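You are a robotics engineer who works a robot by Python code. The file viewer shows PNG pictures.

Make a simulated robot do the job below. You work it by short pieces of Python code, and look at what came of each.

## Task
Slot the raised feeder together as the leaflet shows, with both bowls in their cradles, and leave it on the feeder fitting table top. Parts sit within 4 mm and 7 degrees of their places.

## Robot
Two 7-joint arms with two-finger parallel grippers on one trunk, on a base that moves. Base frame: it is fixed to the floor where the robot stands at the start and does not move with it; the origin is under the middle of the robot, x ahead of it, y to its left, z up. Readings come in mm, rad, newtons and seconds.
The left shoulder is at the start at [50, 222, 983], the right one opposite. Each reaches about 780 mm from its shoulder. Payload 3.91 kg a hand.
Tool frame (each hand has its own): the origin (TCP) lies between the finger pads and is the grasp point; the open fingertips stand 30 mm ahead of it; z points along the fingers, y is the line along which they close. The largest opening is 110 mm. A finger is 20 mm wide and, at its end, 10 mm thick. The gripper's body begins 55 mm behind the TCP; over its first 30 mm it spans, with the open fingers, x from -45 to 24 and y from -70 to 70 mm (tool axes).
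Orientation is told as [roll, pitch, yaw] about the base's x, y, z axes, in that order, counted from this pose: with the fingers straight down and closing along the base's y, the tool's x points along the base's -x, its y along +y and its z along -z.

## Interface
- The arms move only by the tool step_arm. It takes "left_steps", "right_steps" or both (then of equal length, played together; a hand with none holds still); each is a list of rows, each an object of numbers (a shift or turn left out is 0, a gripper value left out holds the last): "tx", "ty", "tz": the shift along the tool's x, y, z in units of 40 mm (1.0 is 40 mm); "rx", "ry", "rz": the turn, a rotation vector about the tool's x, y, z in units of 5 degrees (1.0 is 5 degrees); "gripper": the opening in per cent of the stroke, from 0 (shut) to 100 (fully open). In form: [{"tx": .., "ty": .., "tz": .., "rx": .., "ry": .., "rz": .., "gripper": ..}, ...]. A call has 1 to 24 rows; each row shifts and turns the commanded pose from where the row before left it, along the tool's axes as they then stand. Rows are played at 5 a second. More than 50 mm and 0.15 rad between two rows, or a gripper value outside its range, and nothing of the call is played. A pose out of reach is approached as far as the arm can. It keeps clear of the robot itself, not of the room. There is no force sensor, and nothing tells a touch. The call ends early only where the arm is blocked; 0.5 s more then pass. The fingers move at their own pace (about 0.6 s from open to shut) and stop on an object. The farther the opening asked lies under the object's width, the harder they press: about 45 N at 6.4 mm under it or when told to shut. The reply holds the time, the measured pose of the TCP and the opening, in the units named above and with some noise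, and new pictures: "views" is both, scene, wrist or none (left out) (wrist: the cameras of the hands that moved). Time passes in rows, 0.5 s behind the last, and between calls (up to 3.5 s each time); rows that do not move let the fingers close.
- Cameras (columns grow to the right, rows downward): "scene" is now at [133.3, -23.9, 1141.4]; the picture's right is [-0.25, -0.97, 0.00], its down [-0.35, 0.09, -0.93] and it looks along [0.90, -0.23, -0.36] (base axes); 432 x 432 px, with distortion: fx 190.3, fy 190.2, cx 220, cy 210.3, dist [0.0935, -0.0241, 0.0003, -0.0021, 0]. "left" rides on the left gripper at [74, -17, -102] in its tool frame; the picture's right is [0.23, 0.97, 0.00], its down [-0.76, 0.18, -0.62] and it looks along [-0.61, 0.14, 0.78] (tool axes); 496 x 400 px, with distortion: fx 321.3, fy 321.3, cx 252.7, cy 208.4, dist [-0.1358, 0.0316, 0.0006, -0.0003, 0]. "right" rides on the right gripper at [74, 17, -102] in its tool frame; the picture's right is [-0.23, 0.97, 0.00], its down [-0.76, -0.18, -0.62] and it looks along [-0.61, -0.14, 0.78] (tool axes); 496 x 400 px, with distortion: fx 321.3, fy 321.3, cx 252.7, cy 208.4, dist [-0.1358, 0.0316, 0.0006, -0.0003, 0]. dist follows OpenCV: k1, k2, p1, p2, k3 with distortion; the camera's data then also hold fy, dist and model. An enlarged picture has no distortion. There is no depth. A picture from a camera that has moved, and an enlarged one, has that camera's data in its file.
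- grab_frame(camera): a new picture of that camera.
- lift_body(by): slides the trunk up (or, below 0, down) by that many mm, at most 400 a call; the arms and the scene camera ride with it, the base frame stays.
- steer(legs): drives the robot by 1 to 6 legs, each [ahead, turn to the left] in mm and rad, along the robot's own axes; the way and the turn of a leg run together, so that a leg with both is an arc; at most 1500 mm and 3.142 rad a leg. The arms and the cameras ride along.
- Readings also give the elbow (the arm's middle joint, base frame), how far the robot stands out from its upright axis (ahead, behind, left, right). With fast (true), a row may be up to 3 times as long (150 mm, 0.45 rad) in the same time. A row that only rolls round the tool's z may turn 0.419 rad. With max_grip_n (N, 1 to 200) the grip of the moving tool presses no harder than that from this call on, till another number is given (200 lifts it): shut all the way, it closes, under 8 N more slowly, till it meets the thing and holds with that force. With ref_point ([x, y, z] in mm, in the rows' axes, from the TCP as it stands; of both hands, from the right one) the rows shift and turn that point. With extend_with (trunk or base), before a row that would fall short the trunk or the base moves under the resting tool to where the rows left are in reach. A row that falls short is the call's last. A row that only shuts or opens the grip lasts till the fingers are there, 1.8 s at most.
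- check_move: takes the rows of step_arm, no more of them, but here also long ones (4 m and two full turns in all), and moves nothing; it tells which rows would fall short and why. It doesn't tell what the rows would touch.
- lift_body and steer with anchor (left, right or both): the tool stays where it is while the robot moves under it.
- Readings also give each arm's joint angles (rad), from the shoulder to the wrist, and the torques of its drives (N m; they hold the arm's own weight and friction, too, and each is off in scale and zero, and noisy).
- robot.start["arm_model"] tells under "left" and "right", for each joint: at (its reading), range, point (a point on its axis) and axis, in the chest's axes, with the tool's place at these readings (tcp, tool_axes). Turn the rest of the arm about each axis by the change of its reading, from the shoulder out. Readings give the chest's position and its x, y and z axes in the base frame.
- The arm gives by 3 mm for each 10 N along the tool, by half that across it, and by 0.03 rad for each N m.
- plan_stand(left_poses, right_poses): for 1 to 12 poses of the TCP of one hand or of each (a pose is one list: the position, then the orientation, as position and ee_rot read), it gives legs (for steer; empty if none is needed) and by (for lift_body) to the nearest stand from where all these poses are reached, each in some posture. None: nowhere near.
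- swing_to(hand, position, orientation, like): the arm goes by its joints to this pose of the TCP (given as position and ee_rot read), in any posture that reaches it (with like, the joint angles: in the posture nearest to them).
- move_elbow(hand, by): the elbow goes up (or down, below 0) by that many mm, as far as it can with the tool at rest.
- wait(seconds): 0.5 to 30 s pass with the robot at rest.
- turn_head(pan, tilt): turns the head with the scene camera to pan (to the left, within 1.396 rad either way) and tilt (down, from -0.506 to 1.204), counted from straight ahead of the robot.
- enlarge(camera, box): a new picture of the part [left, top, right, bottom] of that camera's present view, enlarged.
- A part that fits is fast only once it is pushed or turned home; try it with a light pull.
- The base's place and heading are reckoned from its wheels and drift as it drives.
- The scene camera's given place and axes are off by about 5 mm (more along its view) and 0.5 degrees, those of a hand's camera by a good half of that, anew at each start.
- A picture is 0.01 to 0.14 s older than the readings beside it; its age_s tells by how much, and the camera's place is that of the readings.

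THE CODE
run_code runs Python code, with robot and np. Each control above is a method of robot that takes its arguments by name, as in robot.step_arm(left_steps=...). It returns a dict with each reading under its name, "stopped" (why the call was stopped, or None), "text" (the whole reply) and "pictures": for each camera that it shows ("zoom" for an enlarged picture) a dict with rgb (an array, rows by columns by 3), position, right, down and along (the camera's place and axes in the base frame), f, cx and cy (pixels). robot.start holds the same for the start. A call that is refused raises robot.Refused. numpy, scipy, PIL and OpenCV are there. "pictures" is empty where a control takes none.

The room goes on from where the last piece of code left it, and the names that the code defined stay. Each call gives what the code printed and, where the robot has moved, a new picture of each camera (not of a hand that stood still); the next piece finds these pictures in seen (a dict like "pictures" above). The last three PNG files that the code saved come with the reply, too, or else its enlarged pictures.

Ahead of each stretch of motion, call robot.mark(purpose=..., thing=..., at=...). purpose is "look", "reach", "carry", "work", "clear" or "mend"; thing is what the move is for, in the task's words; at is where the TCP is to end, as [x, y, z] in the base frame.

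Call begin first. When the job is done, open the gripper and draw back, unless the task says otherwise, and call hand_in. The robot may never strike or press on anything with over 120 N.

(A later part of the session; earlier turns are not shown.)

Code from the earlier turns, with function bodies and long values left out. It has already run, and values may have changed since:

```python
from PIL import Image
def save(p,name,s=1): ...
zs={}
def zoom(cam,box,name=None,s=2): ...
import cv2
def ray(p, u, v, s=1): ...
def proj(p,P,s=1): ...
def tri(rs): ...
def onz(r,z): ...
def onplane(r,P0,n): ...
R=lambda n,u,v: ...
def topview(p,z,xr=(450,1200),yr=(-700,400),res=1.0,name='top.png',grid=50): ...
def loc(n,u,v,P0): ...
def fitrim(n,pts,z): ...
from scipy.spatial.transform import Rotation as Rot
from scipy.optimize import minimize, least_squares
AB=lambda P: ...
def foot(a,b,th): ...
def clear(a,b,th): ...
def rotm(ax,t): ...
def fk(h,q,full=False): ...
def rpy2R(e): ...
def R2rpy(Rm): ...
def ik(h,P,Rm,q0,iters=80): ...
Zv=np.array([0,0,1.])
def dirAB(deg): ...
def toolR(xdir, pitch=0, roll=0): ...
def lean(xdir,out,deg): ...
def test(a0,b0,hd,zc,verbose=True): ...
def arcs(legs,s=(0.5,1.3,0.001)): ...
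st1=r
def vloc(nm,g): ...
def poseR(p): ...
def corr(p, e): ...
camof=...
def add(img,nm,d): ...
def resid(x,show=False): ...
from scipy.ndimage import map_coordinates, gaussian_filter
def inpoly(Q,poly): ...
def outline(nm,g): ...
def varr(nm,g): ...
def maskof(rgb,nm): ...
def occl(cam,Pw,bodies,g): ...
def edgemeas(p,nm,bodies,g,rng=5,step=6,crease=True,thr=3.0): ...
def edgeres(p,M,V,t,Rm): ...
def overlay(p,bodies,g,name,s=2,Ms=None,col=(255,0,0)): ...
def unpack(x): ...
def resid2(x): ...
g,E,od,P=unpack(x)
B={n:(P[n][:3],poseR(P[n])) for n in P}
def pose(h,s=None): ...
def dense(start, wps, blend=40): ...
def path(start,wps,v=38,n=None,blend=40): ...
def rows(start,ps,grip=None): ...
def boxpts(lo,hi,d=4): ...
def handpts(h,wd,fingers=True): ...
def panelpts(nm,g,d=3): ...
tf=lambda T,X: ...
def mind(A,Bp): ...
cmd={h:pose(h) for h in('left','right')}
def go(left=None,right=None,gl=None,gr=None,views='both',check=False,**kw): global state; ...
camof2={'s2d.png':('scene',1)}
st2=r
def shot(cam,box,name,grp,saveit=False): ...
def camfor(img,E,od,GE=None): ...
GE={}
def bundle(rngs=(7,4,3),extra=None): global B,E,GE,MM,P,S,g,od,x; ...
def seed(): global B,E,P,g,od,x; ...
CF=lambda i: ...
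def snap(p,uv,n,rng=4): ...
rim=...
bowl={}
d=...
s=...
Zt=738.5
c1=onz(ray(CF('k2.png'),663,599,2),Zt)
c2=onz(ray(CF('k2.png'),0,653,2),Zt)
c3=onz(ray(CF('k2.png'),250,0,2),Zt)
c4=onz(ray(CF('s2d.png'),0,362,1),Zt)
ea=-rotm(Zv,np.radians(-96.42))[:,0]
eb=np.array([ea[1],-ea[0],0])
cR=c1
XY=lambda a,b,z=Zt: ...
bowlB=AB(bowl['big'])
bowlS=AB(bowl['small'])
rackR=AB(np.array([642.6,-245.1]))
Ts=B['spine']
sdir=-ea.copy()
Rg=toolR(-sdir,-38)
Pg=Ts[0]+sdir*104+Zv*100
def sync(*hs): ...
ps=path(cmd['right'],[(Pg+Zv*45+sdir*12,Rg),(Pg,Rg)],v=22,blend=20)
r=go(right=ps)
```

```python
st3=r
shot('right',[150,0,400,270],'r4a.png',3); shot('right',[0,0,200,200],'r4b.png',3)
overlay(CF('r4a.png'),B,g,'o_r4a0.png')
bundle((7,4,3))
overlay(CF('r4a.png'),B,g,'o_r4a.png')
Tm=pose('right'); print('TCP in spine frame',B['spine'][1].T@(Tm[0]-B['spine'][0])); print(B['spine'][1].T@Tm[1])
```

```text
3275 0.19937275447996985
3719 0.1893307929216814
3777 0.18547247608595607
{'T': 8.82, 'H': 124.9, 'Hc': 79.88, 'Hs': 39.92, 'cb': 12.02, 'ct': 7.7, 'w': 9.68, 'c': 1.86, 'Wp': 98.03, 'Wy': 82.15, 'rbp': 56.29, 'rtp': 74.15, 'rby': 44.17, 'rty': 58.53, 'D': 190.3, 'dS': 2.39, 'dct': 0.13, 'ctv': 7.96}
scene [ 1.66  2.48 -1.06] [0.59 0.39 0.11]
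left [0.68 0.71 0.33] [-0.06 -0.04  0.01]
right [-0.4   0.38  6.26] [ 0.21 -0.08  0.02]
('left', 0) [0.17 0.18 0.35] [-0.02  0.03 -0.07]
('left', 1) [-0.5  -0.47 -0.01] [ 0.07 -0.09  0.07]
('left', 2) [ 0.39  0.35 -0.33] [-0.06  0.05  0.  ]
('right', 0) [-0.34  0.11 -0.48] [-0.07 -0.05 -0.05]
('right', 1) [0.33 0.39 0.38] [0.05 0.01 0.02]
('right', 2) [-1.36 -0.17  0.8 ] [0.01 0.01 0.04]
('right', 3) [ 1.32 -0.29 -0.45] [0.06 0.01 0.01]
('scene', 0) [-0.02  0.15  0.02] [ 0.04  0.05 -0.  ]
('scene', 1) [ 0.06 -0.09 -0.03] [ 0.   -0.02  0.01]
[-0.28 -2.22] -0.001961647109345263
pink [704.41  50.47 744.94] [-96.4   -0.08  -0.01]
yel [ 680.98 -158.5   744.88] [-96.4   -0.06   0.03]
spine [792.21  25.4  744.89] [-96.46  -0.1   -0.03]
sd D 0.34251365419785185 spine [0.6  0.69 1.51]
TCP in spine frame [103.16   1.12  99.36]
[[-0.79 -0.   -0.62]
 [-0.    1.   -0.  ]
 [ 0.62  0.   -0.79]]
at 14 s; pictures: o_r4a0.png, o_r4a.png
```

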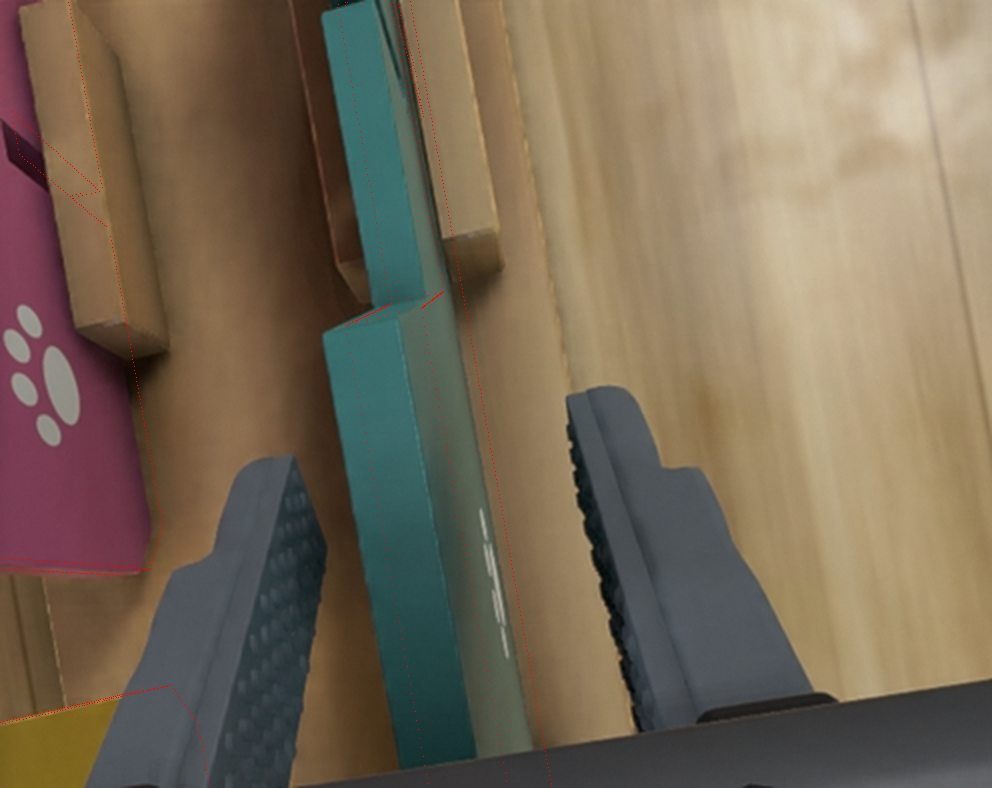

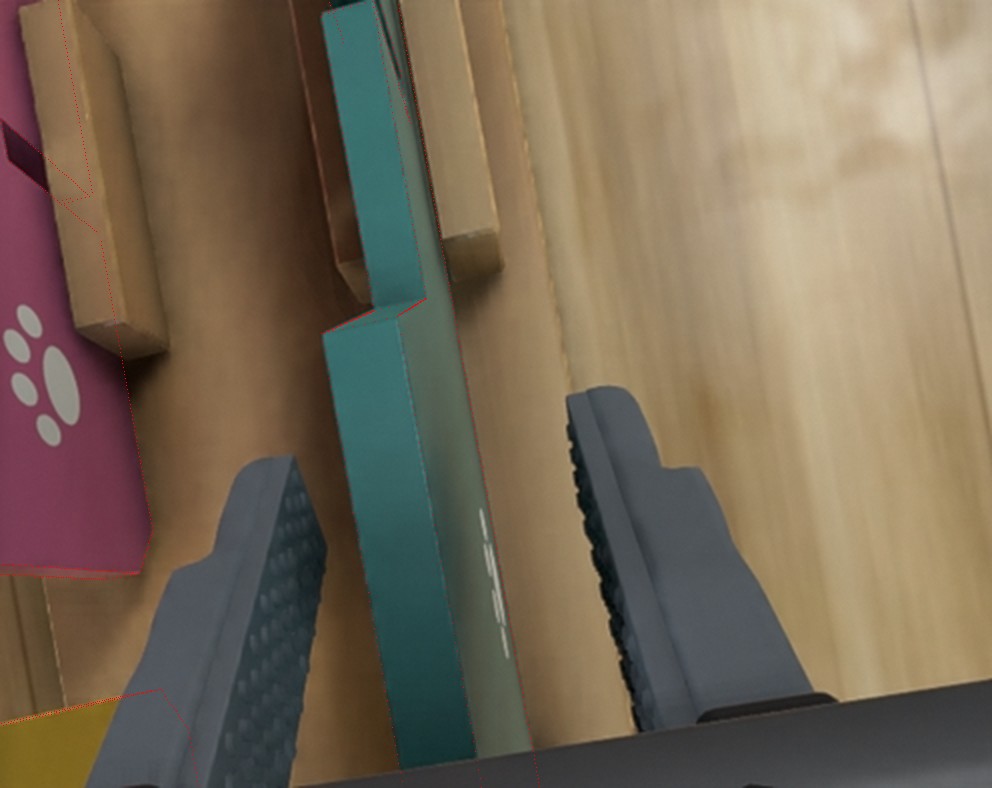

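```python
stg={0:robot.start,1:st1,2:st2,3:st3}
for i,(c,k) in camof.items():
    if c!='scene':
        T=pose(c,stg[k]); p=zs[i]; print(i,c,k,T[1].T@(p['position']-T[0]),(T[1].T@p['along']).round(4).tolist(),(T[1].T@p['right']).round(4).tolist())
robot.mark(purpose='reach',thing='green spine panel',at=[float(v) for v in Pg])
r=go(right=[cmd['right']],gr=0)
st4=r
```

```text
g.png left 0 [  72.1   -17.8  -101.73] [-0.6068, 0.1411, 0.7823] [0.2263, 0.974, -0.0002]
h.png right 0 [  75.6    16.5  -103.82] [-0.6058, -0.1403, 0.7832] [-0.2274, 0.9738, -0.0013]
l2a.png left 1 [  71.69  -16.13 -102.7 ] [-0.6061, 0.141, 0.7829] [0.2276, 0.9738, 0.0008]
l2b.png left 1 [  71.69  -16.13 -102.7 ] [-0.6061, 0.141, 0.7829] [0.2276, 0.9738, 0.0008]
r2a.png right 1 [  76.73   15.04 -104.  ] [-0.6066, -0.1415, 0.7823] [-0.2259, 0.9741, 0.0011]
r3a.png right 2 [  74.34   17.79 -104.76] [-0.6069, -0.1428, 0.7818] [-0.2274, 0.9738, 0.0014]
r3b.png right 2 [  74.34   17.79 -104.76] [-0.6069, -0.1428, 0.7818] [-0.2274, 0.9738, 0.0014]
l3a.png left 2 [  74.66  -16.87 -102.25] [-0.6094, 0.1401, 0.7803] [0.228, 0.9737, 0.0032]
r4a.png right 3 [  74.54   14.45 -103.96] [-0.6074, -0.1414, 0.7818] [-0.2263, 0.9741, 0.0004]
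r4b.png right 3 [  74.54   14.45 -103.96] [-0.6074, -0.1414, 0.7818] [-0.2263, 0.9741, 0.0004]
right [781.6 -77.2 844.3] err [ 0.12  0.71 -0.05] rot err deg [-0.06  0.1   0.06] w 8.8 q [1.792, 0.086, -2.025, 1.351, -0.82, 0.632, -0.668] tq [12.73, 1.07, 6.68, -1.54, 0.16, -0.54, -0.06]
t 14.6 stopped None chest [299.2, -160.5, 1033.0]
at 15 s; pictures: scene, right
```

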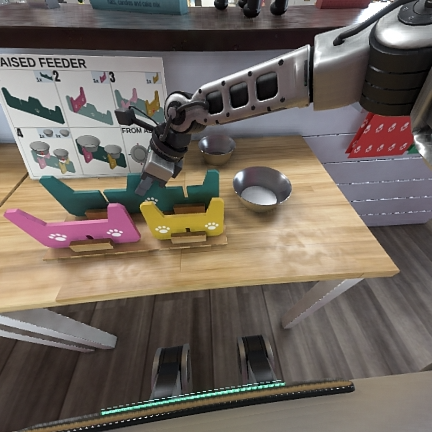

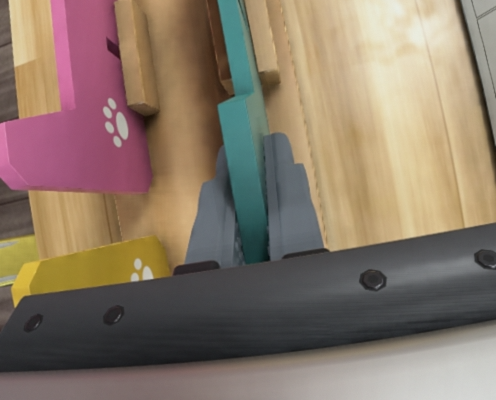

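```python
inv=lambda T:(-T[1].T@T[0],T[1].T)
mul=lambda A,Bq:(A[0]+A[1]@Bq[0],A[1]@Bq[1])
MOUNT={'left':(np.array([72.8,-16.9,-102.2]),np.array([0.2273,0.9738,0.001]),np.array([-0.6072,0.1408,0.782])),
       'right':(np.array([75.3,15.9,-104.1]),np.array([-0.2268,0.9739,0.0005]),np.array([-0.6067,-0.1415,0.7823]))}
def remount(p,h,T):
    m,rt,al=MOUNT[h]; al=al/np.linalg.norm(al); rt=rt-al*(rt@al); rt/=np.linalg.norm(rt)
    p['position']=T[0]+T[1]@m; p['right']=T[1]@rt; p['along']=T[1]@al; p['down']=T[1]@np.cross(al,rt); return p
for i,(c,k) in list(camof.items())+list(camof2.items()):
    if c!='scene': remount(zs[i],c,pose(c,stg[k]))
def shot(cam,box,name,grp=None,saveit=False):
    z=robot.enlarge(camera=cam,box=box)['pictures']['zoom']
    if cam!='scene': remount(z,cam,pose(cam))
    z['cam']=cam; zs[name]=z
    if grp is not None: camof[name]=(cam,grp)
    if saveit: save(z,name,2)
    return z
bundle((4,3))
shot('right',[150,0,400,270],'r5a.png')
def fitpose(imgs,bodies,names,sig,rngs=(6,4,3),Ecam=None,verbose=True,ties=None):
    # refine the poses of the named bodies; sig: prior (3 mm, 3 rad) in each body's own axes
    b0=dict(bodies); cams=[corr(zs[i],E[zs[i]['cam']]) if isinstance(i,str) else i for i in imgs]; V={n:varr(n,g)[0] for n in names}; v=np.zeros(6*len(names))
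    def mk(v):
        b=dict(b0)
        for k,n in enumerate(names): b[n]=mul(b0[n],(v[6*k:6*k+3],Rot.from_rotvec(v[6*k+3:6*k+6]).as_matrix()))
        return b
    for rng in rngs:
        b=mk(v); M={(j,n):edgemeas(c,n,b,g,rng) for j,c in enumerate(cams) for n in names}
        def res(v):
            b=mk(v); o=np.concatenate([edgeres(cams[j],m,V[n],*b[n])/.7 for (j,n),m in M.items()]); o=np.sign(o)*np.sqrt(2*(np.sqrt(1+o*o)-1))
            return np.r_[o,v/np.tile(sig,len(names))]
        s=least_squares(res,v,x_scale='jac',max_nfev=15); v=s.x
    if verbose:
        sd=np.sqrt(np.diag(np.linalg.pinv(s.jac.T@s.jac))); print('n',{k:len(m) for k,m in M.items()},'med',round(float(np.median(abs(s.fun))),2))
        for k,n in enumerate(names): print(n,'shift',v[6*k:6*k+3],'turn',np.degrees(v[6*k+3:6*k+6]),'sd',sd[6*k:6*k+3],np.degrees(sd[6*k+3:6*k+6]))
    return mk(v)
b5=fitpose(['r5a.png'],B,['spine','pink'],np.r_[2,2,1,.02,.005,.02])
hold=mul(inv(pose('right')),b5['spine']); print('TCP in spine',inv(hold)[0],np.degrees(Rot.from_matrix(inv(hold)[1]@(B['spine'][1].T@Rg).T).as_rotvec()))
th=32; sA=dirAB(180-th); tA=np.cross(Zv,sA); RA=np.c_[sA,tA,Zv]; TA=(XY(276,97,Zt),RA)
def bowlpts(c,rt,rb=None):
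    rb=rb or rt-25.5; a=np.linspace(0,2*np.pi,120); return np.vstack([np.c_[c[0]+(rb+(rt-rb)*f)*np.cos(a),c[1]+(rb+(rt-rb)*f)*np.sin(a),np.full(120,c[2]-56+56*f)] for f in np.linspace(0,1,12)])
BP={n:bowlpts(bowl[n],bowl[n][3]) for n in bowl}
sync('right'); Tr=cmd['right']; Tdest=mul(TA,inv(hold))
ps=path(Tr,[(Tr[0]+Zv*160,Tr[1]),(Tdest[0]+Zv*166,Tdest[1]),(Tdest[0]+Zv*12,Tdest[1])],v=37,blend=45)
sp=panelpts('spine',g); ob=np.vstack([tf(B[n],panelpts(n,g)) for n in('pink','yel')]+[BP['big']]); LH=tf(pose('left'),handpts('left',50))
print(len(ps))
print([round(mind(tf(mul(T,hold),sp),ob)) for T in ps]); print([round(mind(tf(mul(T,hold),sp),LH)) for T in ps]); print([round(mind(tf(T,handpts('right',9)),LH)) for T in ps])
print([(T[0]-Tr[0]).round(1).tolist() for T in ps[:7]])
go(right=ps[:24],check=True)
```

```text
3401 0.1986148048417824
3781 0.18576696271806087
{'T': 8.82, 'H': 124.95, 'Hc': 79.91, 'Hs': 39.95, 'cb': 12.04, 'ct': 7.7, 'w': 9.67, 'c': 1.83, 'Wp': 98.04, 'Wy': 82.15, 'rbp': 56.27, 'rtp': 74.17, 'rby': 44.16, 'rty': 58.53, 'D': 190.28, 'dS': 2.39, 'dct': 0.14, 'ctv': 7.97}
scene [ 1.42  1.73 -2.35] [0.65 0.33 0.07]
left [ 1.54  2.15 -0.91] [-0.03 -0.06 -0.05]
right [-0.77  0.32  4.66] [ 0.19  0.01 -0.03]
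('left', 0) [ 0.01 -0.04  0.51] [0.02 0.01 0.  ]
('left', 1) [-0.06  0.08  0.05] [ 0.01 -0.03  0.07]
('left', 2) [ 0.18  0.15 -0.59] [-0.05  0.   -0.08]
('right', 0) [-0.01  0.   -0.38] [-0.02  0.05 -0.02]
('right', 1) [0.1  0.16 0.08] [ 0.02 -0.02 -0.02]
('right', 2) [ 0.11 -0.04  0.39] [-0.01 -0.04  0.03]
('right', 3) [-0.27 -0.1   0.1 ] [0.06 0.02 0.  ]
('scene', 0) [0.13 0.09 0.02] [ 0.04  0.02 -0.  ]
('scene', 1) [-0.1  -0.05 -0.04] [0.01 0.   0.01]
[ 0.23 -2.05] -0.05193640527952536
pink [704.38  51.16 746.67] [-96.35  -0.01  -0.02]
yel [ 681.18 -157.85  746.62] [-96.34   0.02   0.02]
spine [792.22  26.15 746.71] [-96.4   -0.    -0.03]
sd D 0.3429057179224409 spine [0.6  0.69 1.51]
n {(0, 'spine'): 85, (0, 'pink'): 24} med 0.19
spine shift [0.07 0.25 0.55] turn [-0.45  0.15 -0.17] sd [0.44 0.2  0.64] [0.17 0.18 0.1 ]
pink shift [0.03 0.11 0.24] turn [0.01 0.01 0.12] sd [0.36 0.5  0.91] [0.67 0.28 0.37]
TCP in spine [103.62   0.27  97.26] [ 0.36 -0.22  0.23]
23
[45, 45, 45, 53, 76, 81, 81, 76, 62, 47, 36, 34, 37, 34, 36, 49, 55, 57, 27, 20, 20, 20, 20]
[151, 141, 126, 107, 89, 79, 65, 51, 36, 53, 88, 103, 125, 154, 188, 221, 249, 272, 293, 311, 324, 333, 336]
[135, 127, 117, 99, 83, 74, 74, 86, 112, 143, 176, 210, 244, 277, 309, 335, 351, 358, 364, 371, 377, 381, 383]
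[[-0.0, 0.0, 4.0], [-0.0, 0.0, 15.8], [-0.0, 0.0, 35.6], [-0.0, 0.0, 63.4], [-0.0, 0.0, 98.4], [-0.8, -2.8, 131.8], [-4.9, -17.9, 152.5]]
every row is in reach
at 15 s; pictures: scene, 046_zoom.png
```

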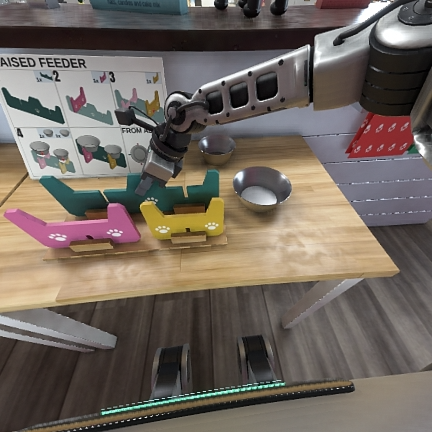

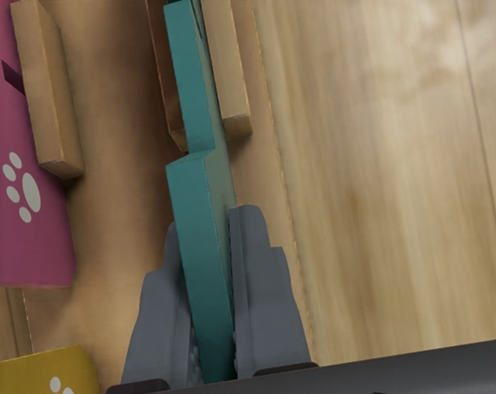

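```python
Zt=float(P['spine'][2]-6.2); TA=(XY(276,97,Zt),RA); Tdest=mul(TA,inv(hold))
for n in bowl: bowl[n][2]+=1.8
ps=path(Tr,[(Tr[0]+Zv*160,Tr[1]),(Tdest[0]+Zv*166,Tdest[1]),(Tdest[0]+Zv*12,Tdest[1])],n=24,blend=45)
robot.mark(purpose='carry',thing='green spine panel',at=[float(v) for v in Tdest[0]])
r=go(right=ps); st5=r
```

```text
right [ 686.8 -420.6  849.6] err [-0.47  0.17 -0.17] rot err deg [ 0.33 -0.4  -0.51] w 8.8 q [1.751, 1.014, -1.929, 1.63, -0.81, 1.361, -1.667] tq [11.33, -1.29, 7.74, 0.06, 0.89, 0.13, -0.01]
t 20.0 stopped None chest [299.4, -160.5, 1032.8]
at 20 s; pictures: scene, right
```

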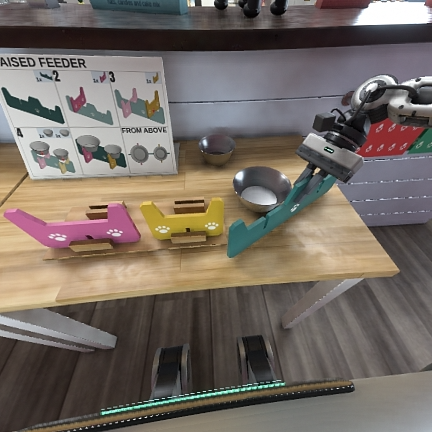

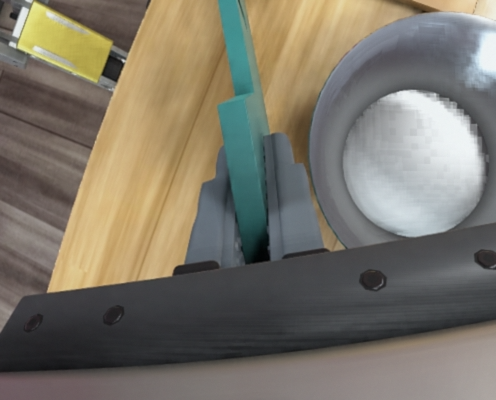

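```python
shot('right',[150,0,400,270],'r6a.png'); shot('scene',[220,160,345,270],'s6a.png')
b6=fitpose(['r6a.png'],{'spine':mul(pose('right'),hold)},['spine'],np.r_[2,2,2,.02,.02,.02])
b6s=fitpose(['s6a.png'],{'spine':mul(pose('right'),hold)},['spine'],np.r_[2,2,2,.02,.02,.02])
b6b=fitpose(['s6a.png','r6a.png'],{'spine':mul(pose('right'),hold)},['spine'],np.r_[2,2,2,.02,.02,.02])
def rel(T,T0): 
    d=mul(inv(T0),T); return d[0],np.degrees(Rot.from_matrix(d[1]).as_rotvec())
for b in({'spine':mul(pose('right'),hold)},b6,b6s,b6b): print(rel(b['spine'],TA))
overlay(corr(zs['s6a.png'],E['scene']),b6b,g,'o1.png'); overlay(corr(zs['r6a.png'],E['right']),b6b,g,'o2.png')
```

```text
n {(0, 'spine'): 100} med 0.24
spine shift [-0.53  0.33 -0.74] turn [0.31 0.11 0.05] sd [0.49 0.2  0.68] [0.16 0.22 0.1 ]
n {(0, 'spine'): 264} med 0.1
spine shift [ 1.1   0.68 -3.23] turn [ 0.18 -0.26  0.25] sd [0.37 0.18 0.46] [0.05 0.08 0.04]
n {(0, 'spine'): 263, (1, 'spine'): 101} med 0.25
spine shift [-0.09  0.18 -1.5 ] turn [ 0.41 -0.2   0.27] sd [0.14 0.06 0.1 ] [0.04 0.06 0.02]
(array([-0.56,  1.43, 12.06]), array([ 0.5 ,  0.12, -0.51]))
(array([-1.08,  1.77, 11.32]), array([ 0.81,  0.23, -0.47]))
(array([0.54, 2.13, 8.83]), array([ 0.68, -0.14, -0.26]))
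(array([-0.65,  1.62, 10.57]), array([ 0.91, -0.08, -0.24]))
at 20 s; pictures: o1.png, o2.png
```

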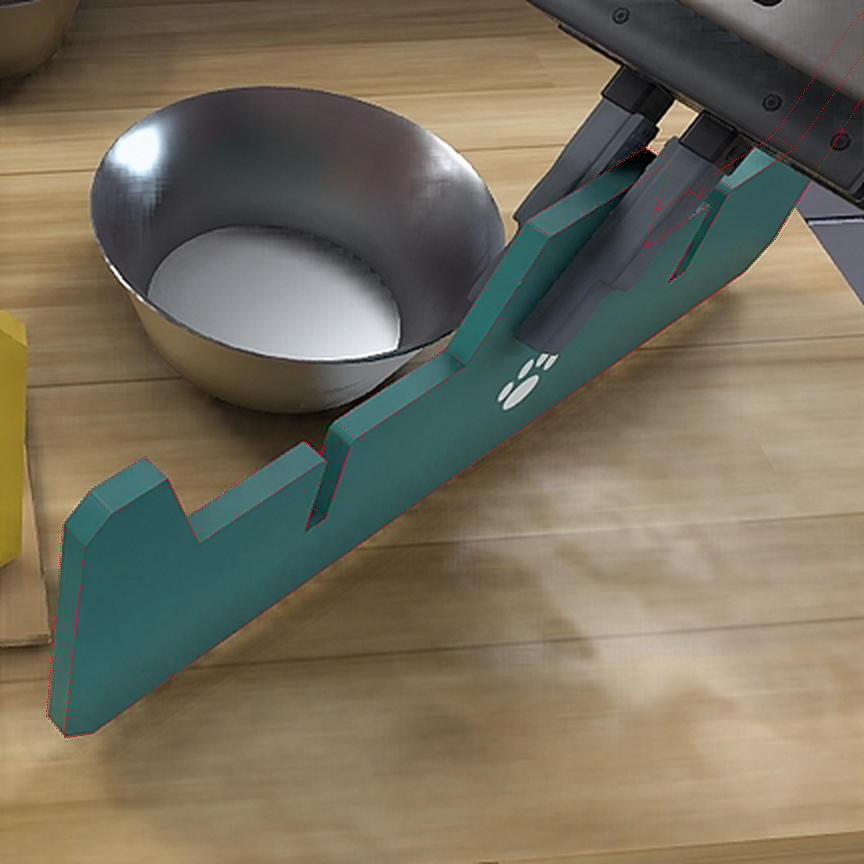

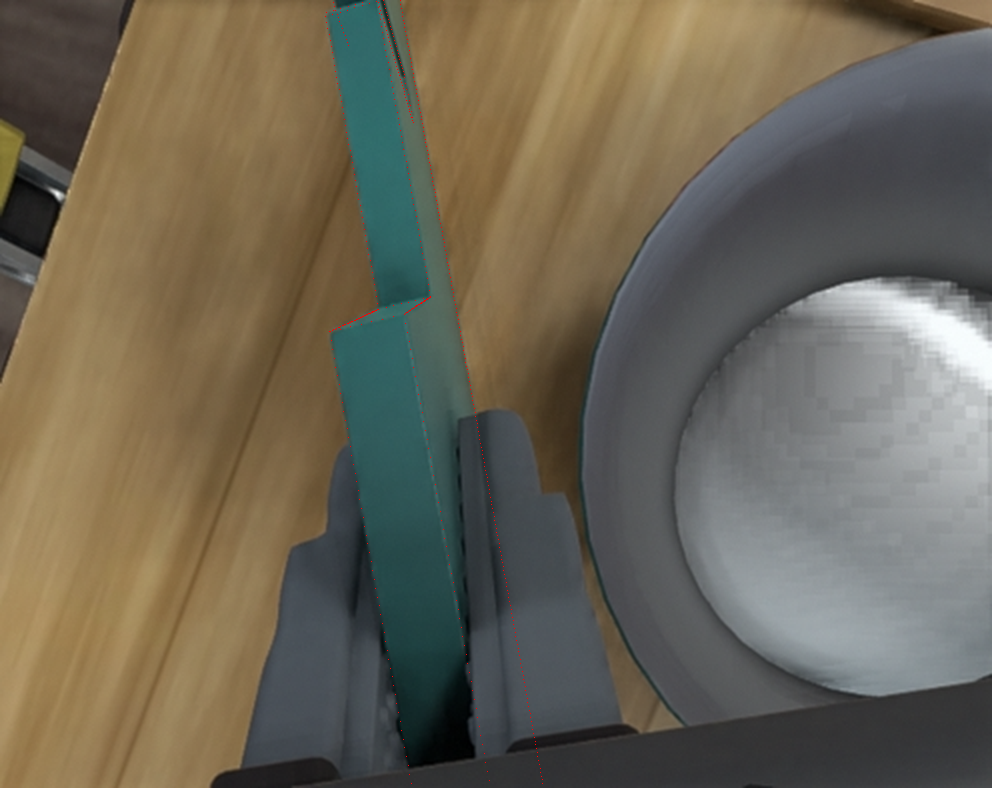

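```python
sync('right','left')
hold=mul(inv(pose('right')),b6b['spine'])
cur=b6b['spine']; yawA=np.arctan2(cur[1][1,0],cur[1][0,0]); RA=rotm(Zv,yawA); TA=(XY(276,97,Zt),RA)
Td=mul((TA[0]-Zv*1.2,RA),inv(hold)); print(Td[0]-cmd['right'][0])
robot.mark(purpose='carry',thing='green spine panel',at=[float(v) for v in Td[0]])
r=go(right=path(cmd['right'],[Td],n=4),views='none'); st6=r
Tp=B['pink']; RgL=toolR(sdir); PgL=Tp[0]-22*sdir+Zv*77
sync('left')
ps=path(cmd['left'],[(PgL+Zv*80,RgL),(PgL,RgL)],v=30,blend=35); print(len(ps))
robot.mark(purpose='reach',thing='pink cross panel',at=[float(v) for v in PgL])
r=go(left=ps,gl=36); st7=r; print(r['right_position'],r['right_ee_rot'],r['right_joint torques'])
```

```text
[  0.29  -0.74 -11.9 ]
right [ 688.6 -421.5  838.6] err [ 1.51 -0.16  0.9 ] rot err deg [-0.13  0.23  0.17] w 8.8 q [1.728, 0.997, -1.934, 1.607, -0.813, 1.361, -1.674] tq [9.25, -2.09, 6.27, 0.32, 0.61, -0.08, -0.03]
t 21.1 stopped None chest [299.2, -160.5, 1032.9]
9
left [707.2  73.6 825.9] err [0.36 0.58 2.23] rot err deg [0.37 0.25 0.07] w 39.5 q [1.829, 1.119, -1.932, 2.054, 1.609, -1.412, 2.466] tq [8.56, -0.72, 5.61, -0.51, -0.04, 0.2, 0.04]
t 23.3 stopped None chest [298.3, -159.7, 1030.5]
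[688.6, -421.4, 838.6] [-0.008, 0.663, -1.131] [9.27, -1.55, 6.14, 0.64, 0.55, -0.15, -0.1]
at 23 s; pictures: scene, right, left
```

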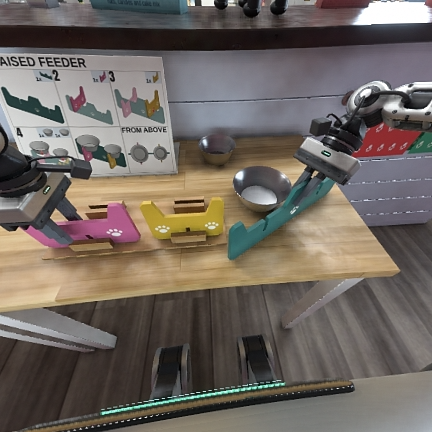

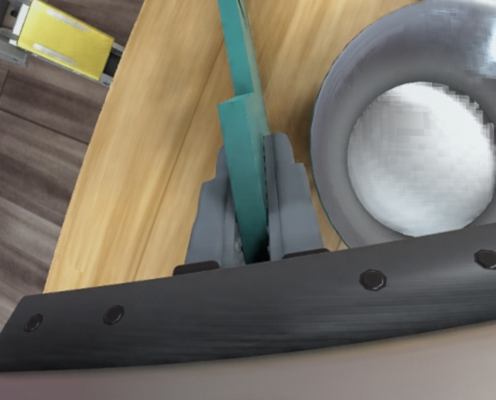

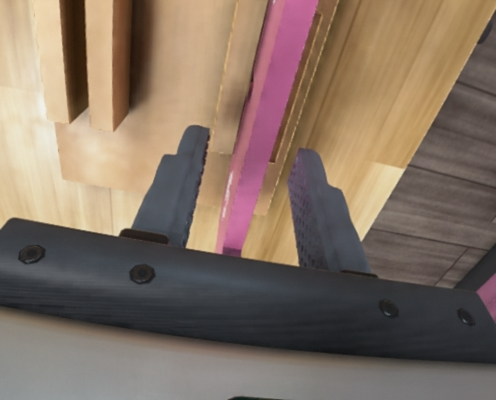

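```python
shot('left',[160,0,380,265],'l7a.png'); shot('scene',[25,170,150,270],'s7a.png'); shot('scene',[220,160,345,270],'s7b.png');shot('scene',[130,185,235,255],'s7c.png')
Bp={'pink':B['pink']}
b7=fitpose(['l7a.png'],Bp,['pink'],np.r_[2,2,2,.01,.003,.01])
b7s=fitpose(['s7a.png','s7c.png'],{'pink':B['pink'],'yel':B['yel']},['pink','yel'],np.r_[2,2,2,.01,.01,.01])
b7b=fitpose(['s7b.png'],{'spine':TA},['spine'],np.r_[2,2,2,.02,.02,.02])
print('TCP in pink',rel(pose('left'),(b7['pink'][0],b7['pink'][1]@np.diag([1,-1,-1]))))
overlay(corr(zs['l7a.png'],E['left']),b7,g,'o1.png'); overlay(corr(zs['s7a.png'],E['scene']),b7s,g,'o2.png')
```

```text
n {(0, 'pink'): 120} med 0.23
pink shift [1.81 1.05 1.66] turn [ 0.05 -0.04 -0.19] sd [0.51 0.09 0.47] [0.08 0.17 0.05]
n {(0, 'pink'): 175, (0, 'yel'): 24, (1, 'pink'): 23, (1, 'yel'): 206} med 0.12
pink shift [-0.06  0.03 -0.16] turn [-0.01  0.02  0.03] sd [0.29 0.27 0.43] [0.09 0.06 0.06]
yel shift [ 0.    0.27 -0.5 ] turn [-0.06  0.03  0.05] sd [0.11 0.15 0.18] [0.07 0.07 0.08]
n {(0, 'spine'): 260} med 0.11
spine shift [ 1.29  0.58 -1.18] turn [-0.47 -0.08 -0.01] sd [0.35 0.17 0.44] [0.05 0.08 0.04]
TCP in pink (array([-24.36,   0.77, -77.59]), array([-0.33, -0.4 , -0.2 ]))
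at 23 s; pictures: o1.png, o2.png
```

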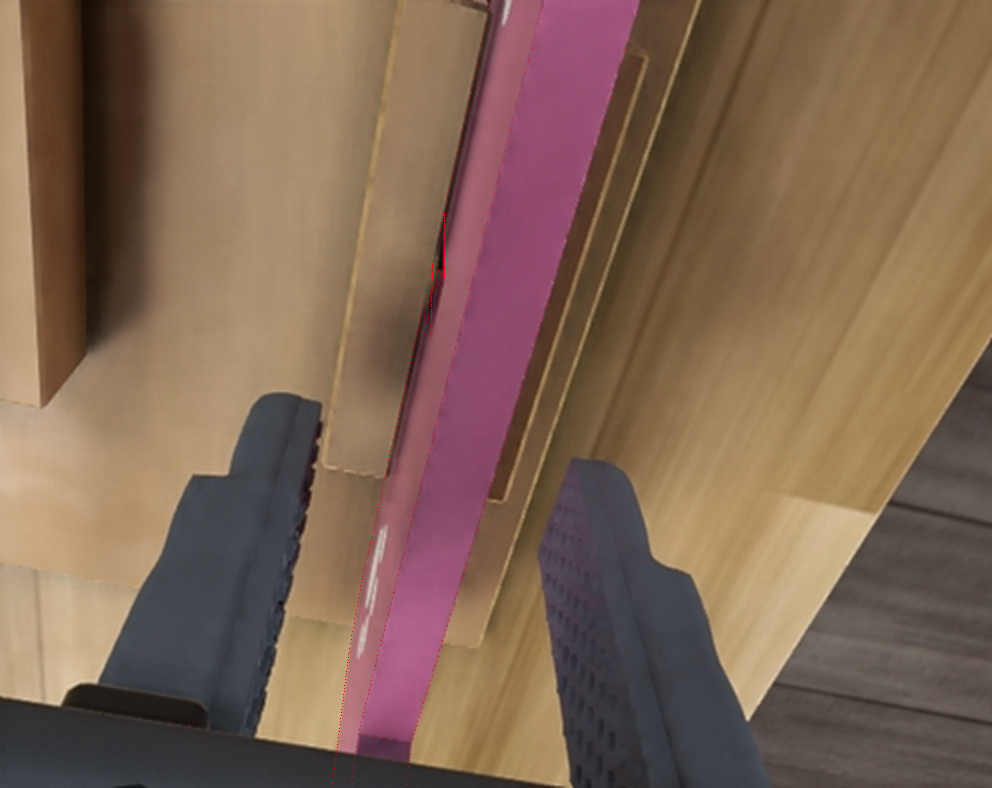

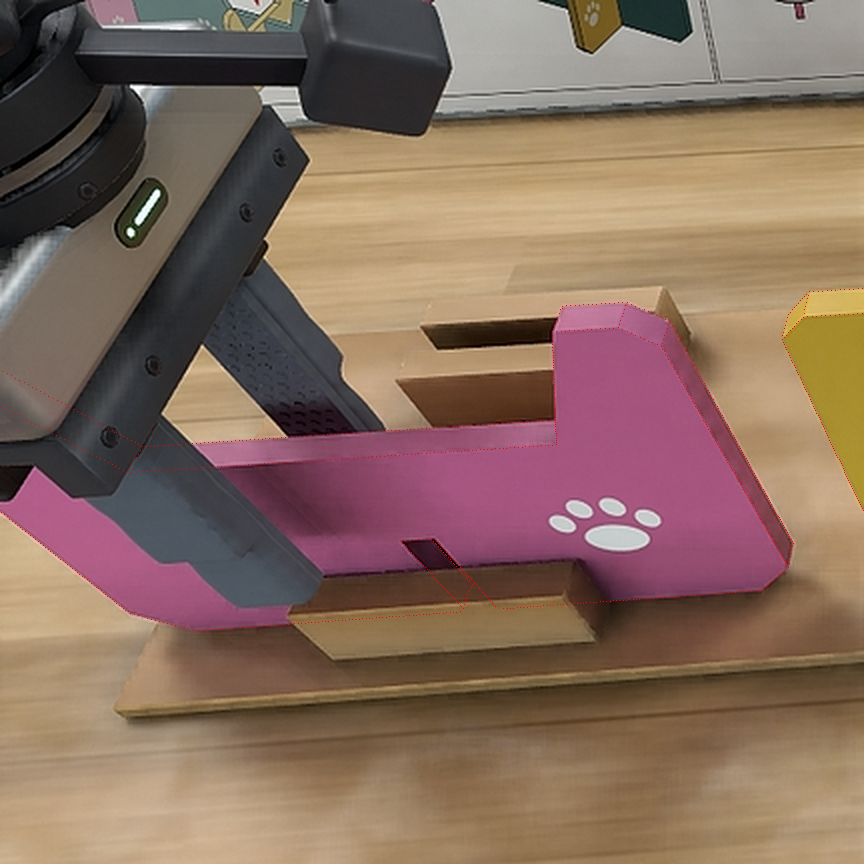

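```python
robot.mark(purpose='reach',thing='pink cross panel',at=[float(v) for v in PgL])
r=go(left=[cmd['left']],gl=0,views='none'); st8=r
shot('left',[160,0,380,265],'l8a.png'); shot('scene',[25,170,150,270],'s8a.png')
b8s=fitpose(['s8a.png'],Bp,['pink'],np.r_[1,2,.5,.02,.003,.02])
b8=fitpose(['l8a.png'],b7,['pink'],np.r_[.3,2,.3,.02,.003,.02])
holdP=mul(inv(pose('left')),b8s['pink']); print('scene-based',inv(holdP)[0],'cam-based',inv(mul(inv(pose('left')),b8['pink']))[0])
Tsp=b7b['spine']; sA=Tsp[1][:,0].copy(); sA[2]=0; sA/=np.linalg.norm(sA); tA=np.cross(Zv,sA); RX=np.c_[-tA,sA,Zv]
slotP=np.r_[(Tsp[0]+Tsp[1][:,2]*80)[:2],Zt]
sync('left'); Tl=cmd['left']; Tfin=mul((slotP,RX),inv(holdP))
ps=path(Tl,[(Tl[0]+Zv*152,Tl[1]),(Tfin[0]+Zv*158,Tfin[1]),(Tfin[0]+Zv*92,Tfin[1])],v=37,blend=40)
pp=panelpts('pink',g); ob=np.vstack([tf(B['yel'],panelpts('yel',g)),tf(Tsp,sp),BP['big']]); RH=tf(pose('right'),handpts('right',9))
print(len(ps)); print([round(mind(tf(mul(T,holdP),pp),ob)) for T in ps]); print([round(mind(tf(mul(T,holdP),pp),RH)) for T in ps]); print([round(mind(tf(T,handpts('left',9)),RH)) for T in ps])
down=[(Tfin[0]+Zv*h,Tfin[1]) for h in(60,30,0)]
print([round(mind(tf(T,handpts('left',9)),RH)) for T in down],[round(mind(tf(T,handpts('left',9)),ob)) for T in down],[round(mind(tf(mul(T,holdP),pp),BP['big'])) for T in down])
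go(left=ps+down[1:],check=True)
```

```text
left [707.4  73.5 826. ] err [0.56 0.48 2.33] rot err deg [0.37 0.19 0.07] w 8.5 q [1.829, 1.121, -1.932, 2.054, 1.607, -1.412, 2.466] tq [8.64, -0.78, 5.35, -0.31, 0.17, 0.02, 0.0]
t 23.8 stopped None chest [298.3, -159.7, 1030.5]
n {(0, 'pink'): 163} med 0.14
pink shift [ 0.08 -0.47 -0.11] turn [ 0.27 -0.02  0.1 ] sd [0.27 0.24 0.36] [0.09 0.07 0.06]
n {(0, 'pink'): 120} med 0.31
pink shift [ 0.1  -0.28  0.07] turn [ 0.37 -0.01 -0.  ] sd [0.24 0.12 0.24] [0.1  0.17 0.06]
scene-based [-22.57   1.39  79.46] cam-based [-24.37   0.22  77.63]
21
[30, 30, 30, 30, 30, 38, 33, 28, 28, 27, 27, 29, 33, 27, 27, 41, 55, 51, 31, 18, 14]
[345, 345, 345, 344, 342, 335, 316, 286, 257, 230, 204, 179, 158, 141, 126, 105, 86, 78, 78, 74, 74]
[350, 349, 348, 348, 352, 352, 335, 302, 267, 235, 206, 179, 153, 121, 89, 59, 35, 14, 8, 8, 8]
[8, 8, 25] [32, 8, 7] [15, 12, 12]
every row is in reach
at 24 s; pictures: scene, left, 061_zoom.png, 062_zoom.png
```

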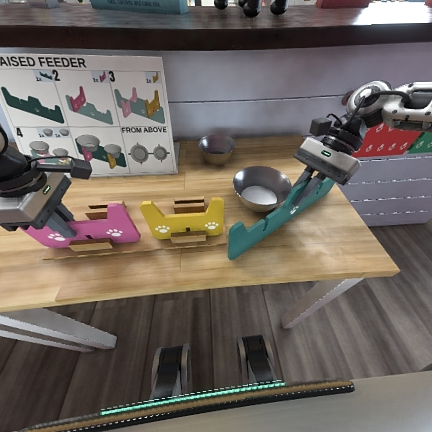

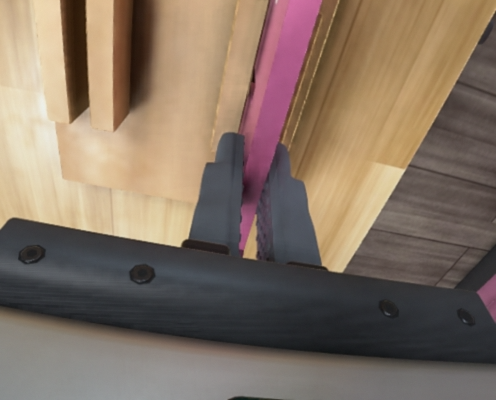

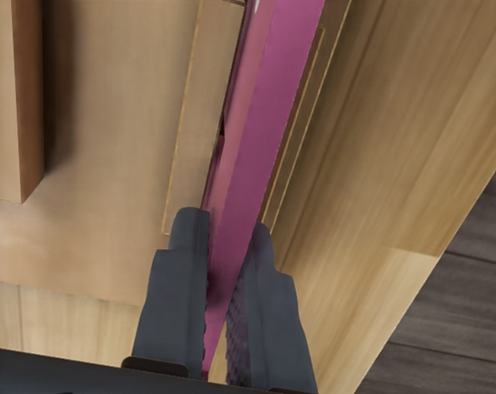

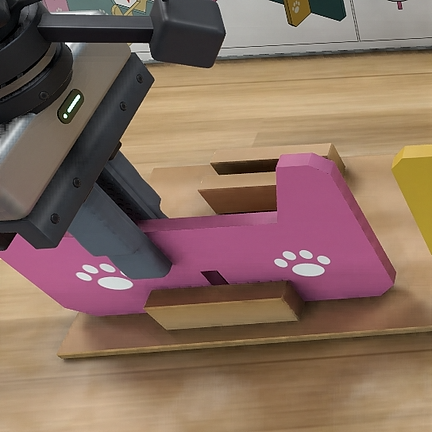

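```python
def drawbox(im,p,T,lo,hi,s,col,Rl=np.eye(3),o=np.zeros(3)):
    c=np.array([[x,y,z] for x in(lo[0],hi[0]) for y in(lo[1],hi[1]) for z in(lo[2],hi[2])],float); uv=proj(p,tf(T,o+c@Rl),s)
    for i in range(8):
        for j in range(i):
            if bin(i^j).count('1')==1: cv2.line(im,tuple(np.round(uv[i]).astype(int).tolist()),tuple(np.round(uv[j]).astype(int).tolist()),col,1)
def handov(name,h,out):
    p=corr(zs[name],E['scene']); im=np.array(Image.fromarray(p['rgb']).resize((864,864),Image.LANCZOS)); T=pose(h)
    drawbox(im,p,T,[-45,-70,-120],[26,70,-55],2,(255,0,0))
    sg=-1 if h=='left' else 1; cr=np.array([0.23*-sg,0.97,0]); ca=np.array([-.61,-.14*sg,.78]); cd=np.cross(ca,cr)
    drawbox(im,p,T,[-24,-24,-26],[24,24,2],2,(0,255,0),np.array([cr,cd,ca]),np.array([74,17*sg,-102]))
    Image.fromarray(im).save(out)
shot('scene',[280,75,420,215],'h1.png'); handov('h1.png','right','o1.png')
shot('scene',[0,125,125,250],'h2.png'); handov('h2.png','left','o2.png')
```

```text
at 24 s; pictures: o1.png, o2.png
```

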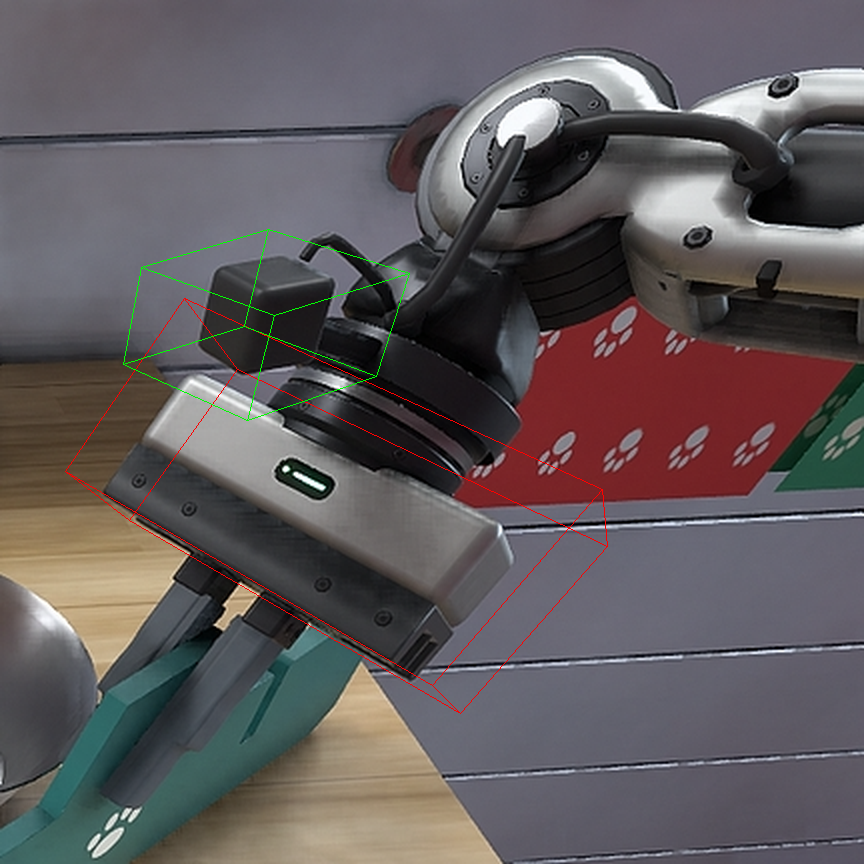

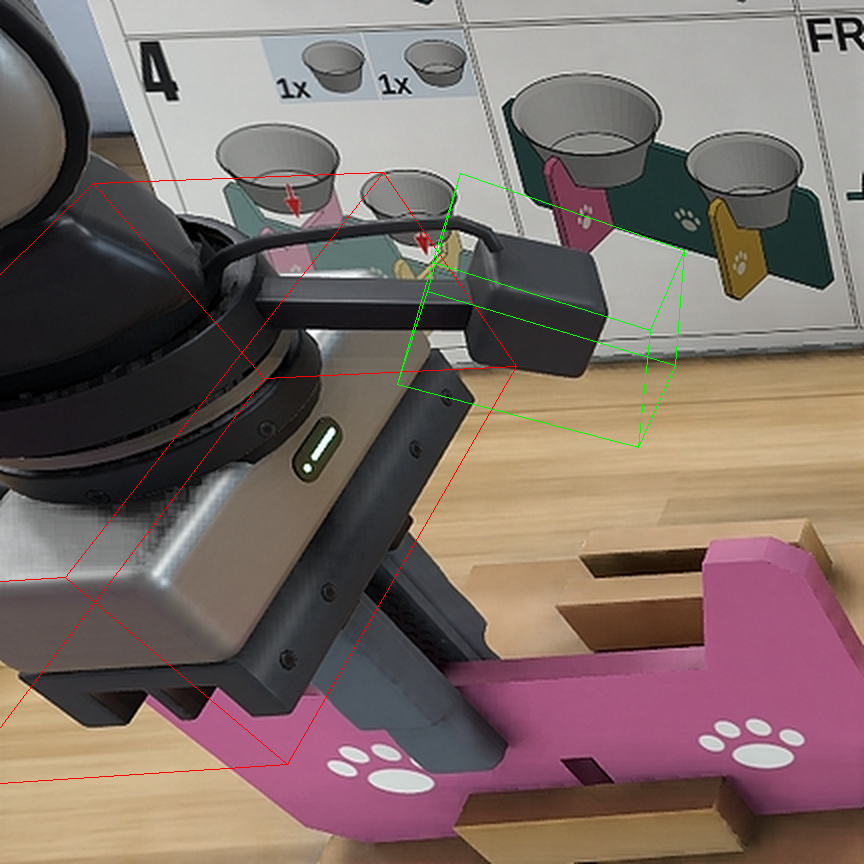

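```python
def handpts(h,wd,fingers=True):
    o=wd/2; parts=[boxpts([-45,-63,-103],[25,63,-55],4)]
    a=np.linspace(0,2*np.pi,40); parts+=[np.c_[42*np.cos(a),42*np.sin(a),np.full(40,z)] for z in np.arange(-103,-235,-6.)]
    sg=-1 if h=='left' else 1; cr=np.array([0.23*-sg,0.97,0]); ca=np.array([-.61,-.14*sg,.78]); cd=np.cross(ca,cr)
    parts.append(np.array([74,17*sg,-102])+boxpts([-14,-14,-27],[14,14,1],4)@np.array([cr,cd,ca]))
    if fingers:
        for s in(-1,1): parts+=[boxpts([-10,o,5],[10,o+10,30],3)*[1,s,1],boxpts([-10,o,-55],[10,o+15,5],3)*[1,s,1]]
    return np.vstack(parts)
RH=tf(pose('right'),handpts('right',9))
print([round(mind(tf(T,handpts('left',9)),RH)) for T in ps[-6:]+down])
ps=path(Tl,[(Tl[0]+Zv*152,Tl[1]),(Tfin[0]+Zv*158,Tfin[1]),(Tfin[0]+Zv*92,Tfin[1])],n=23,blend=40)
robot.mark(purpose='carry',thing='pink cross panel',at=[float(v) for v in Tfin[0]])
r=go(left=ps); st9=r; print(r['right_position'],r['right_ee_rot'])
```

```text
[72, 48, 30, 27, 27, 27, 27, 30, 43]
left [ 664.9 -322.4  911.4] err [-0.   -2.84 -0.57] rot err deg [ 0.29 -0.27  0.26] w 8.5 q [1.862, -0.162, -1.669, 1.328, 1.878, -1.517, 2.004] tq [12.0, 2.58, 5.62, -2.29, 0.05, 0.09, -0.03]
t 28.7 stopped None chest [299.6, -159.7, 1032.3]
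[688.5, -421.1, 838.6] [-0.007, 0.663, -1.131]
at 29 s; pictures: scene, left
```

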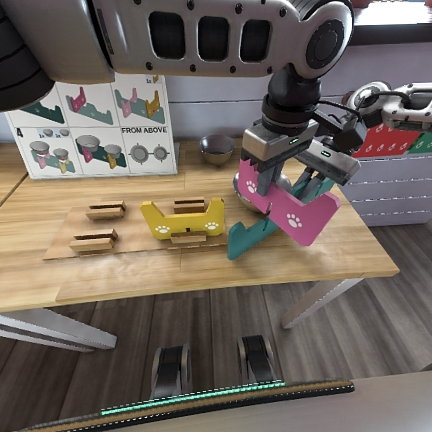

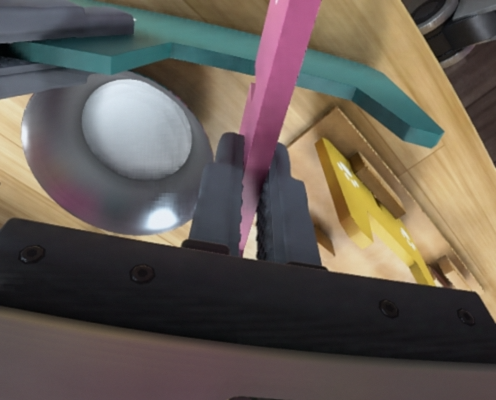

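```python
def fitjoint(imgs,bodies,names,sig=None,rngs=(7,4,3),csig=np.r_[1,1,1,.002,.002,.002],pair=None):
    b0=dict(bodies); cn=sorted({zs[i]['cam'] for i in imgs}); V={n:varr(n,g)[0] for n in names}; nb=6*len(names); v=np.zeros(nb+6*len(cn))
    sig=np.r_[3,3,3,.02,.02,.02] if sig is None else sig
    def mk(v):
        b=dict(b0)
        for k,n in enumerate(names): b[n]=mul(b0[n],(v[6*k:6*k+3],Rot.from_rotvec(v[6*k+3:6*k+6]).as_matrix()))
        return b,{i:corr(zs[i],E[zs[i]['cam']]+v[nb+6*cn.index(zs[i]['cam']):][:6]) for i in imgs}
    for rng in rngs:
        b,C=mk(v); M={(i,n):edgemeas(C[i],n,b,g,rng) for i in imgs for n in names}; M={k:m for k,m in M.items() if len(m)}
        def res(v):
            b,C=mk(v); o=np.concatenate([edgeres(C[i],m,V[n],*b[n])/.7 for (i,n),m in M.items()]); o=np.sign(o)*np.sqrt(2*(np.sqrt(1+o*o)-1))
            return np.r_[o,v[:nb]/np.tile(sig,len(names)),v[nb:]/np.tile(csig,len(cn))]
        s=least_squares(res,v,x_scale='jac',max_nfev=15); v=s.x
    print('n',{k:len(m) for k,m in M.items()},'med',round(float(np.median(abs(s.fun))),2))
    for k,c in enumerate(cn): print(' cam',c,v[nb+6*k:][:3],np.degrees(v[nb+6*k+3:][:3]))
    return mk(v)
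RXl=np.array([[0,1.,0],[-1,0,0],[0,0,1]])   # cross panel axes in the spine's axes
def report(b,nm):
    s0=0 if nm=='pink' else g['D']; d=mul(inv(b['spine']),b[nm]); Rr=d[1]@(RXl if (d[1][:,0]@RXl[:,0])>0 else RXl@rotm(Zv,np.pi)).T
    print(nm,'in spine axes: mouth',d[0]-[s0,0,0],'slot top',d[0]+d[1][:,2]*40-[s0,0,0],'turn',np.degrees(Rot.from_matrix(Rr).as_rotvec()))
    print(' spine in world',b['spine'][0],'tilt',np.degrees(Rot.from_matrix(RA.T@b['spine'][1]).as_rotvec()))
shot('scene',[220,155,345,265],'s9a.png'); shot('scene',[240,180,300,240],'s9b.png'); shot('left',[80,0,300,180],'l9a.png'); shot('left',[230,0,450,180],'l9b.png'); shot('right',[130,0,380,200],'r9a.png')
b0={'spine':Tsp,'pink':mul(pose('left'),holdP)}
report(b0,'pink')
b9,C9=fitjoint(['s9a.png','s9b.png','l9a.png','l9b.png','r9a.png'],b0,['spine','pink']); report(b9,'pink')
b9s,_=fitjoint(['s9a.png','s9b.png'],b9,['spine','pink'],rngs=(3,)); report(b9s,'pink')
overlay(C9['s9b.png'],b9,g,'o1.png'); overlay(C9['l9a.png'],b9,g,'o2.png'); overlay(C9['s9a.png'],b9,g,'o3.png')
```

```text
pink in spine axes: mouth [ 2.48 -0.81 92.47] slot top [  2.64  -1.39 132.46] turn [0.83 0.22 0.26]
 spine in world [ 643.36 -328.34  739.33] tilt [-0.47 -0.08 -0.01]
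n {('s9a.png', 'spine'): 187, ('s9a.png', 'pink'): 227, ('s9b.png', 'spine'): 165, ('s9b.png', 'pink'): 207, ('l9a.png', 'spine'): 193, ('l9a.png', 'pink'): 179, ('l9b.png', 'spine'): 206, ('l9b.png', 'pink'): 199, ('r9a.png', 'spine'): 111, ('r9a.png', 'pink'): 12} med 0.28
 cam left [-0.35 -0.34  0.58] [-0.08  0.12  0.09]
 cam right [-0.45 -0.24 -0.31] [-0.18 -0.03 -0.06]
 cam scene [-0.1  -0.3   0.02] [0.03 0.05 0.06]
pink in spine axes: mouth [ 3.59 -0.48 90.96] slot top [  3.82  -0.97 130.96] turn [0.71 0.32 0.04]
 spine in world [ 642.54 -327.59  740.66] tilt [-0.34  0.12 -0.  ]
n {('s9a.png', 'spine'): 187, ('s9a.png', 'pink'): 226, ('s9b.png', 'spine'): 166, ('s9b.png', 'pink'): 209} med 0.24
 cam scene [ 0.   -0.07 -0.1 ] [0.01 0.   0.  ]
pink in spine axes: mouth [ 2.8  -1.01 92.1 ] slot top [  3.12  -1.52 132.1 ] turn [0.72 0.46 0.08]
 spine in world [ 643.02 -327.98  739.53] tilt [-0.41 -0.03 -0.01]
at 29 s; pictures: o1.png, o2.png, o3.png
```

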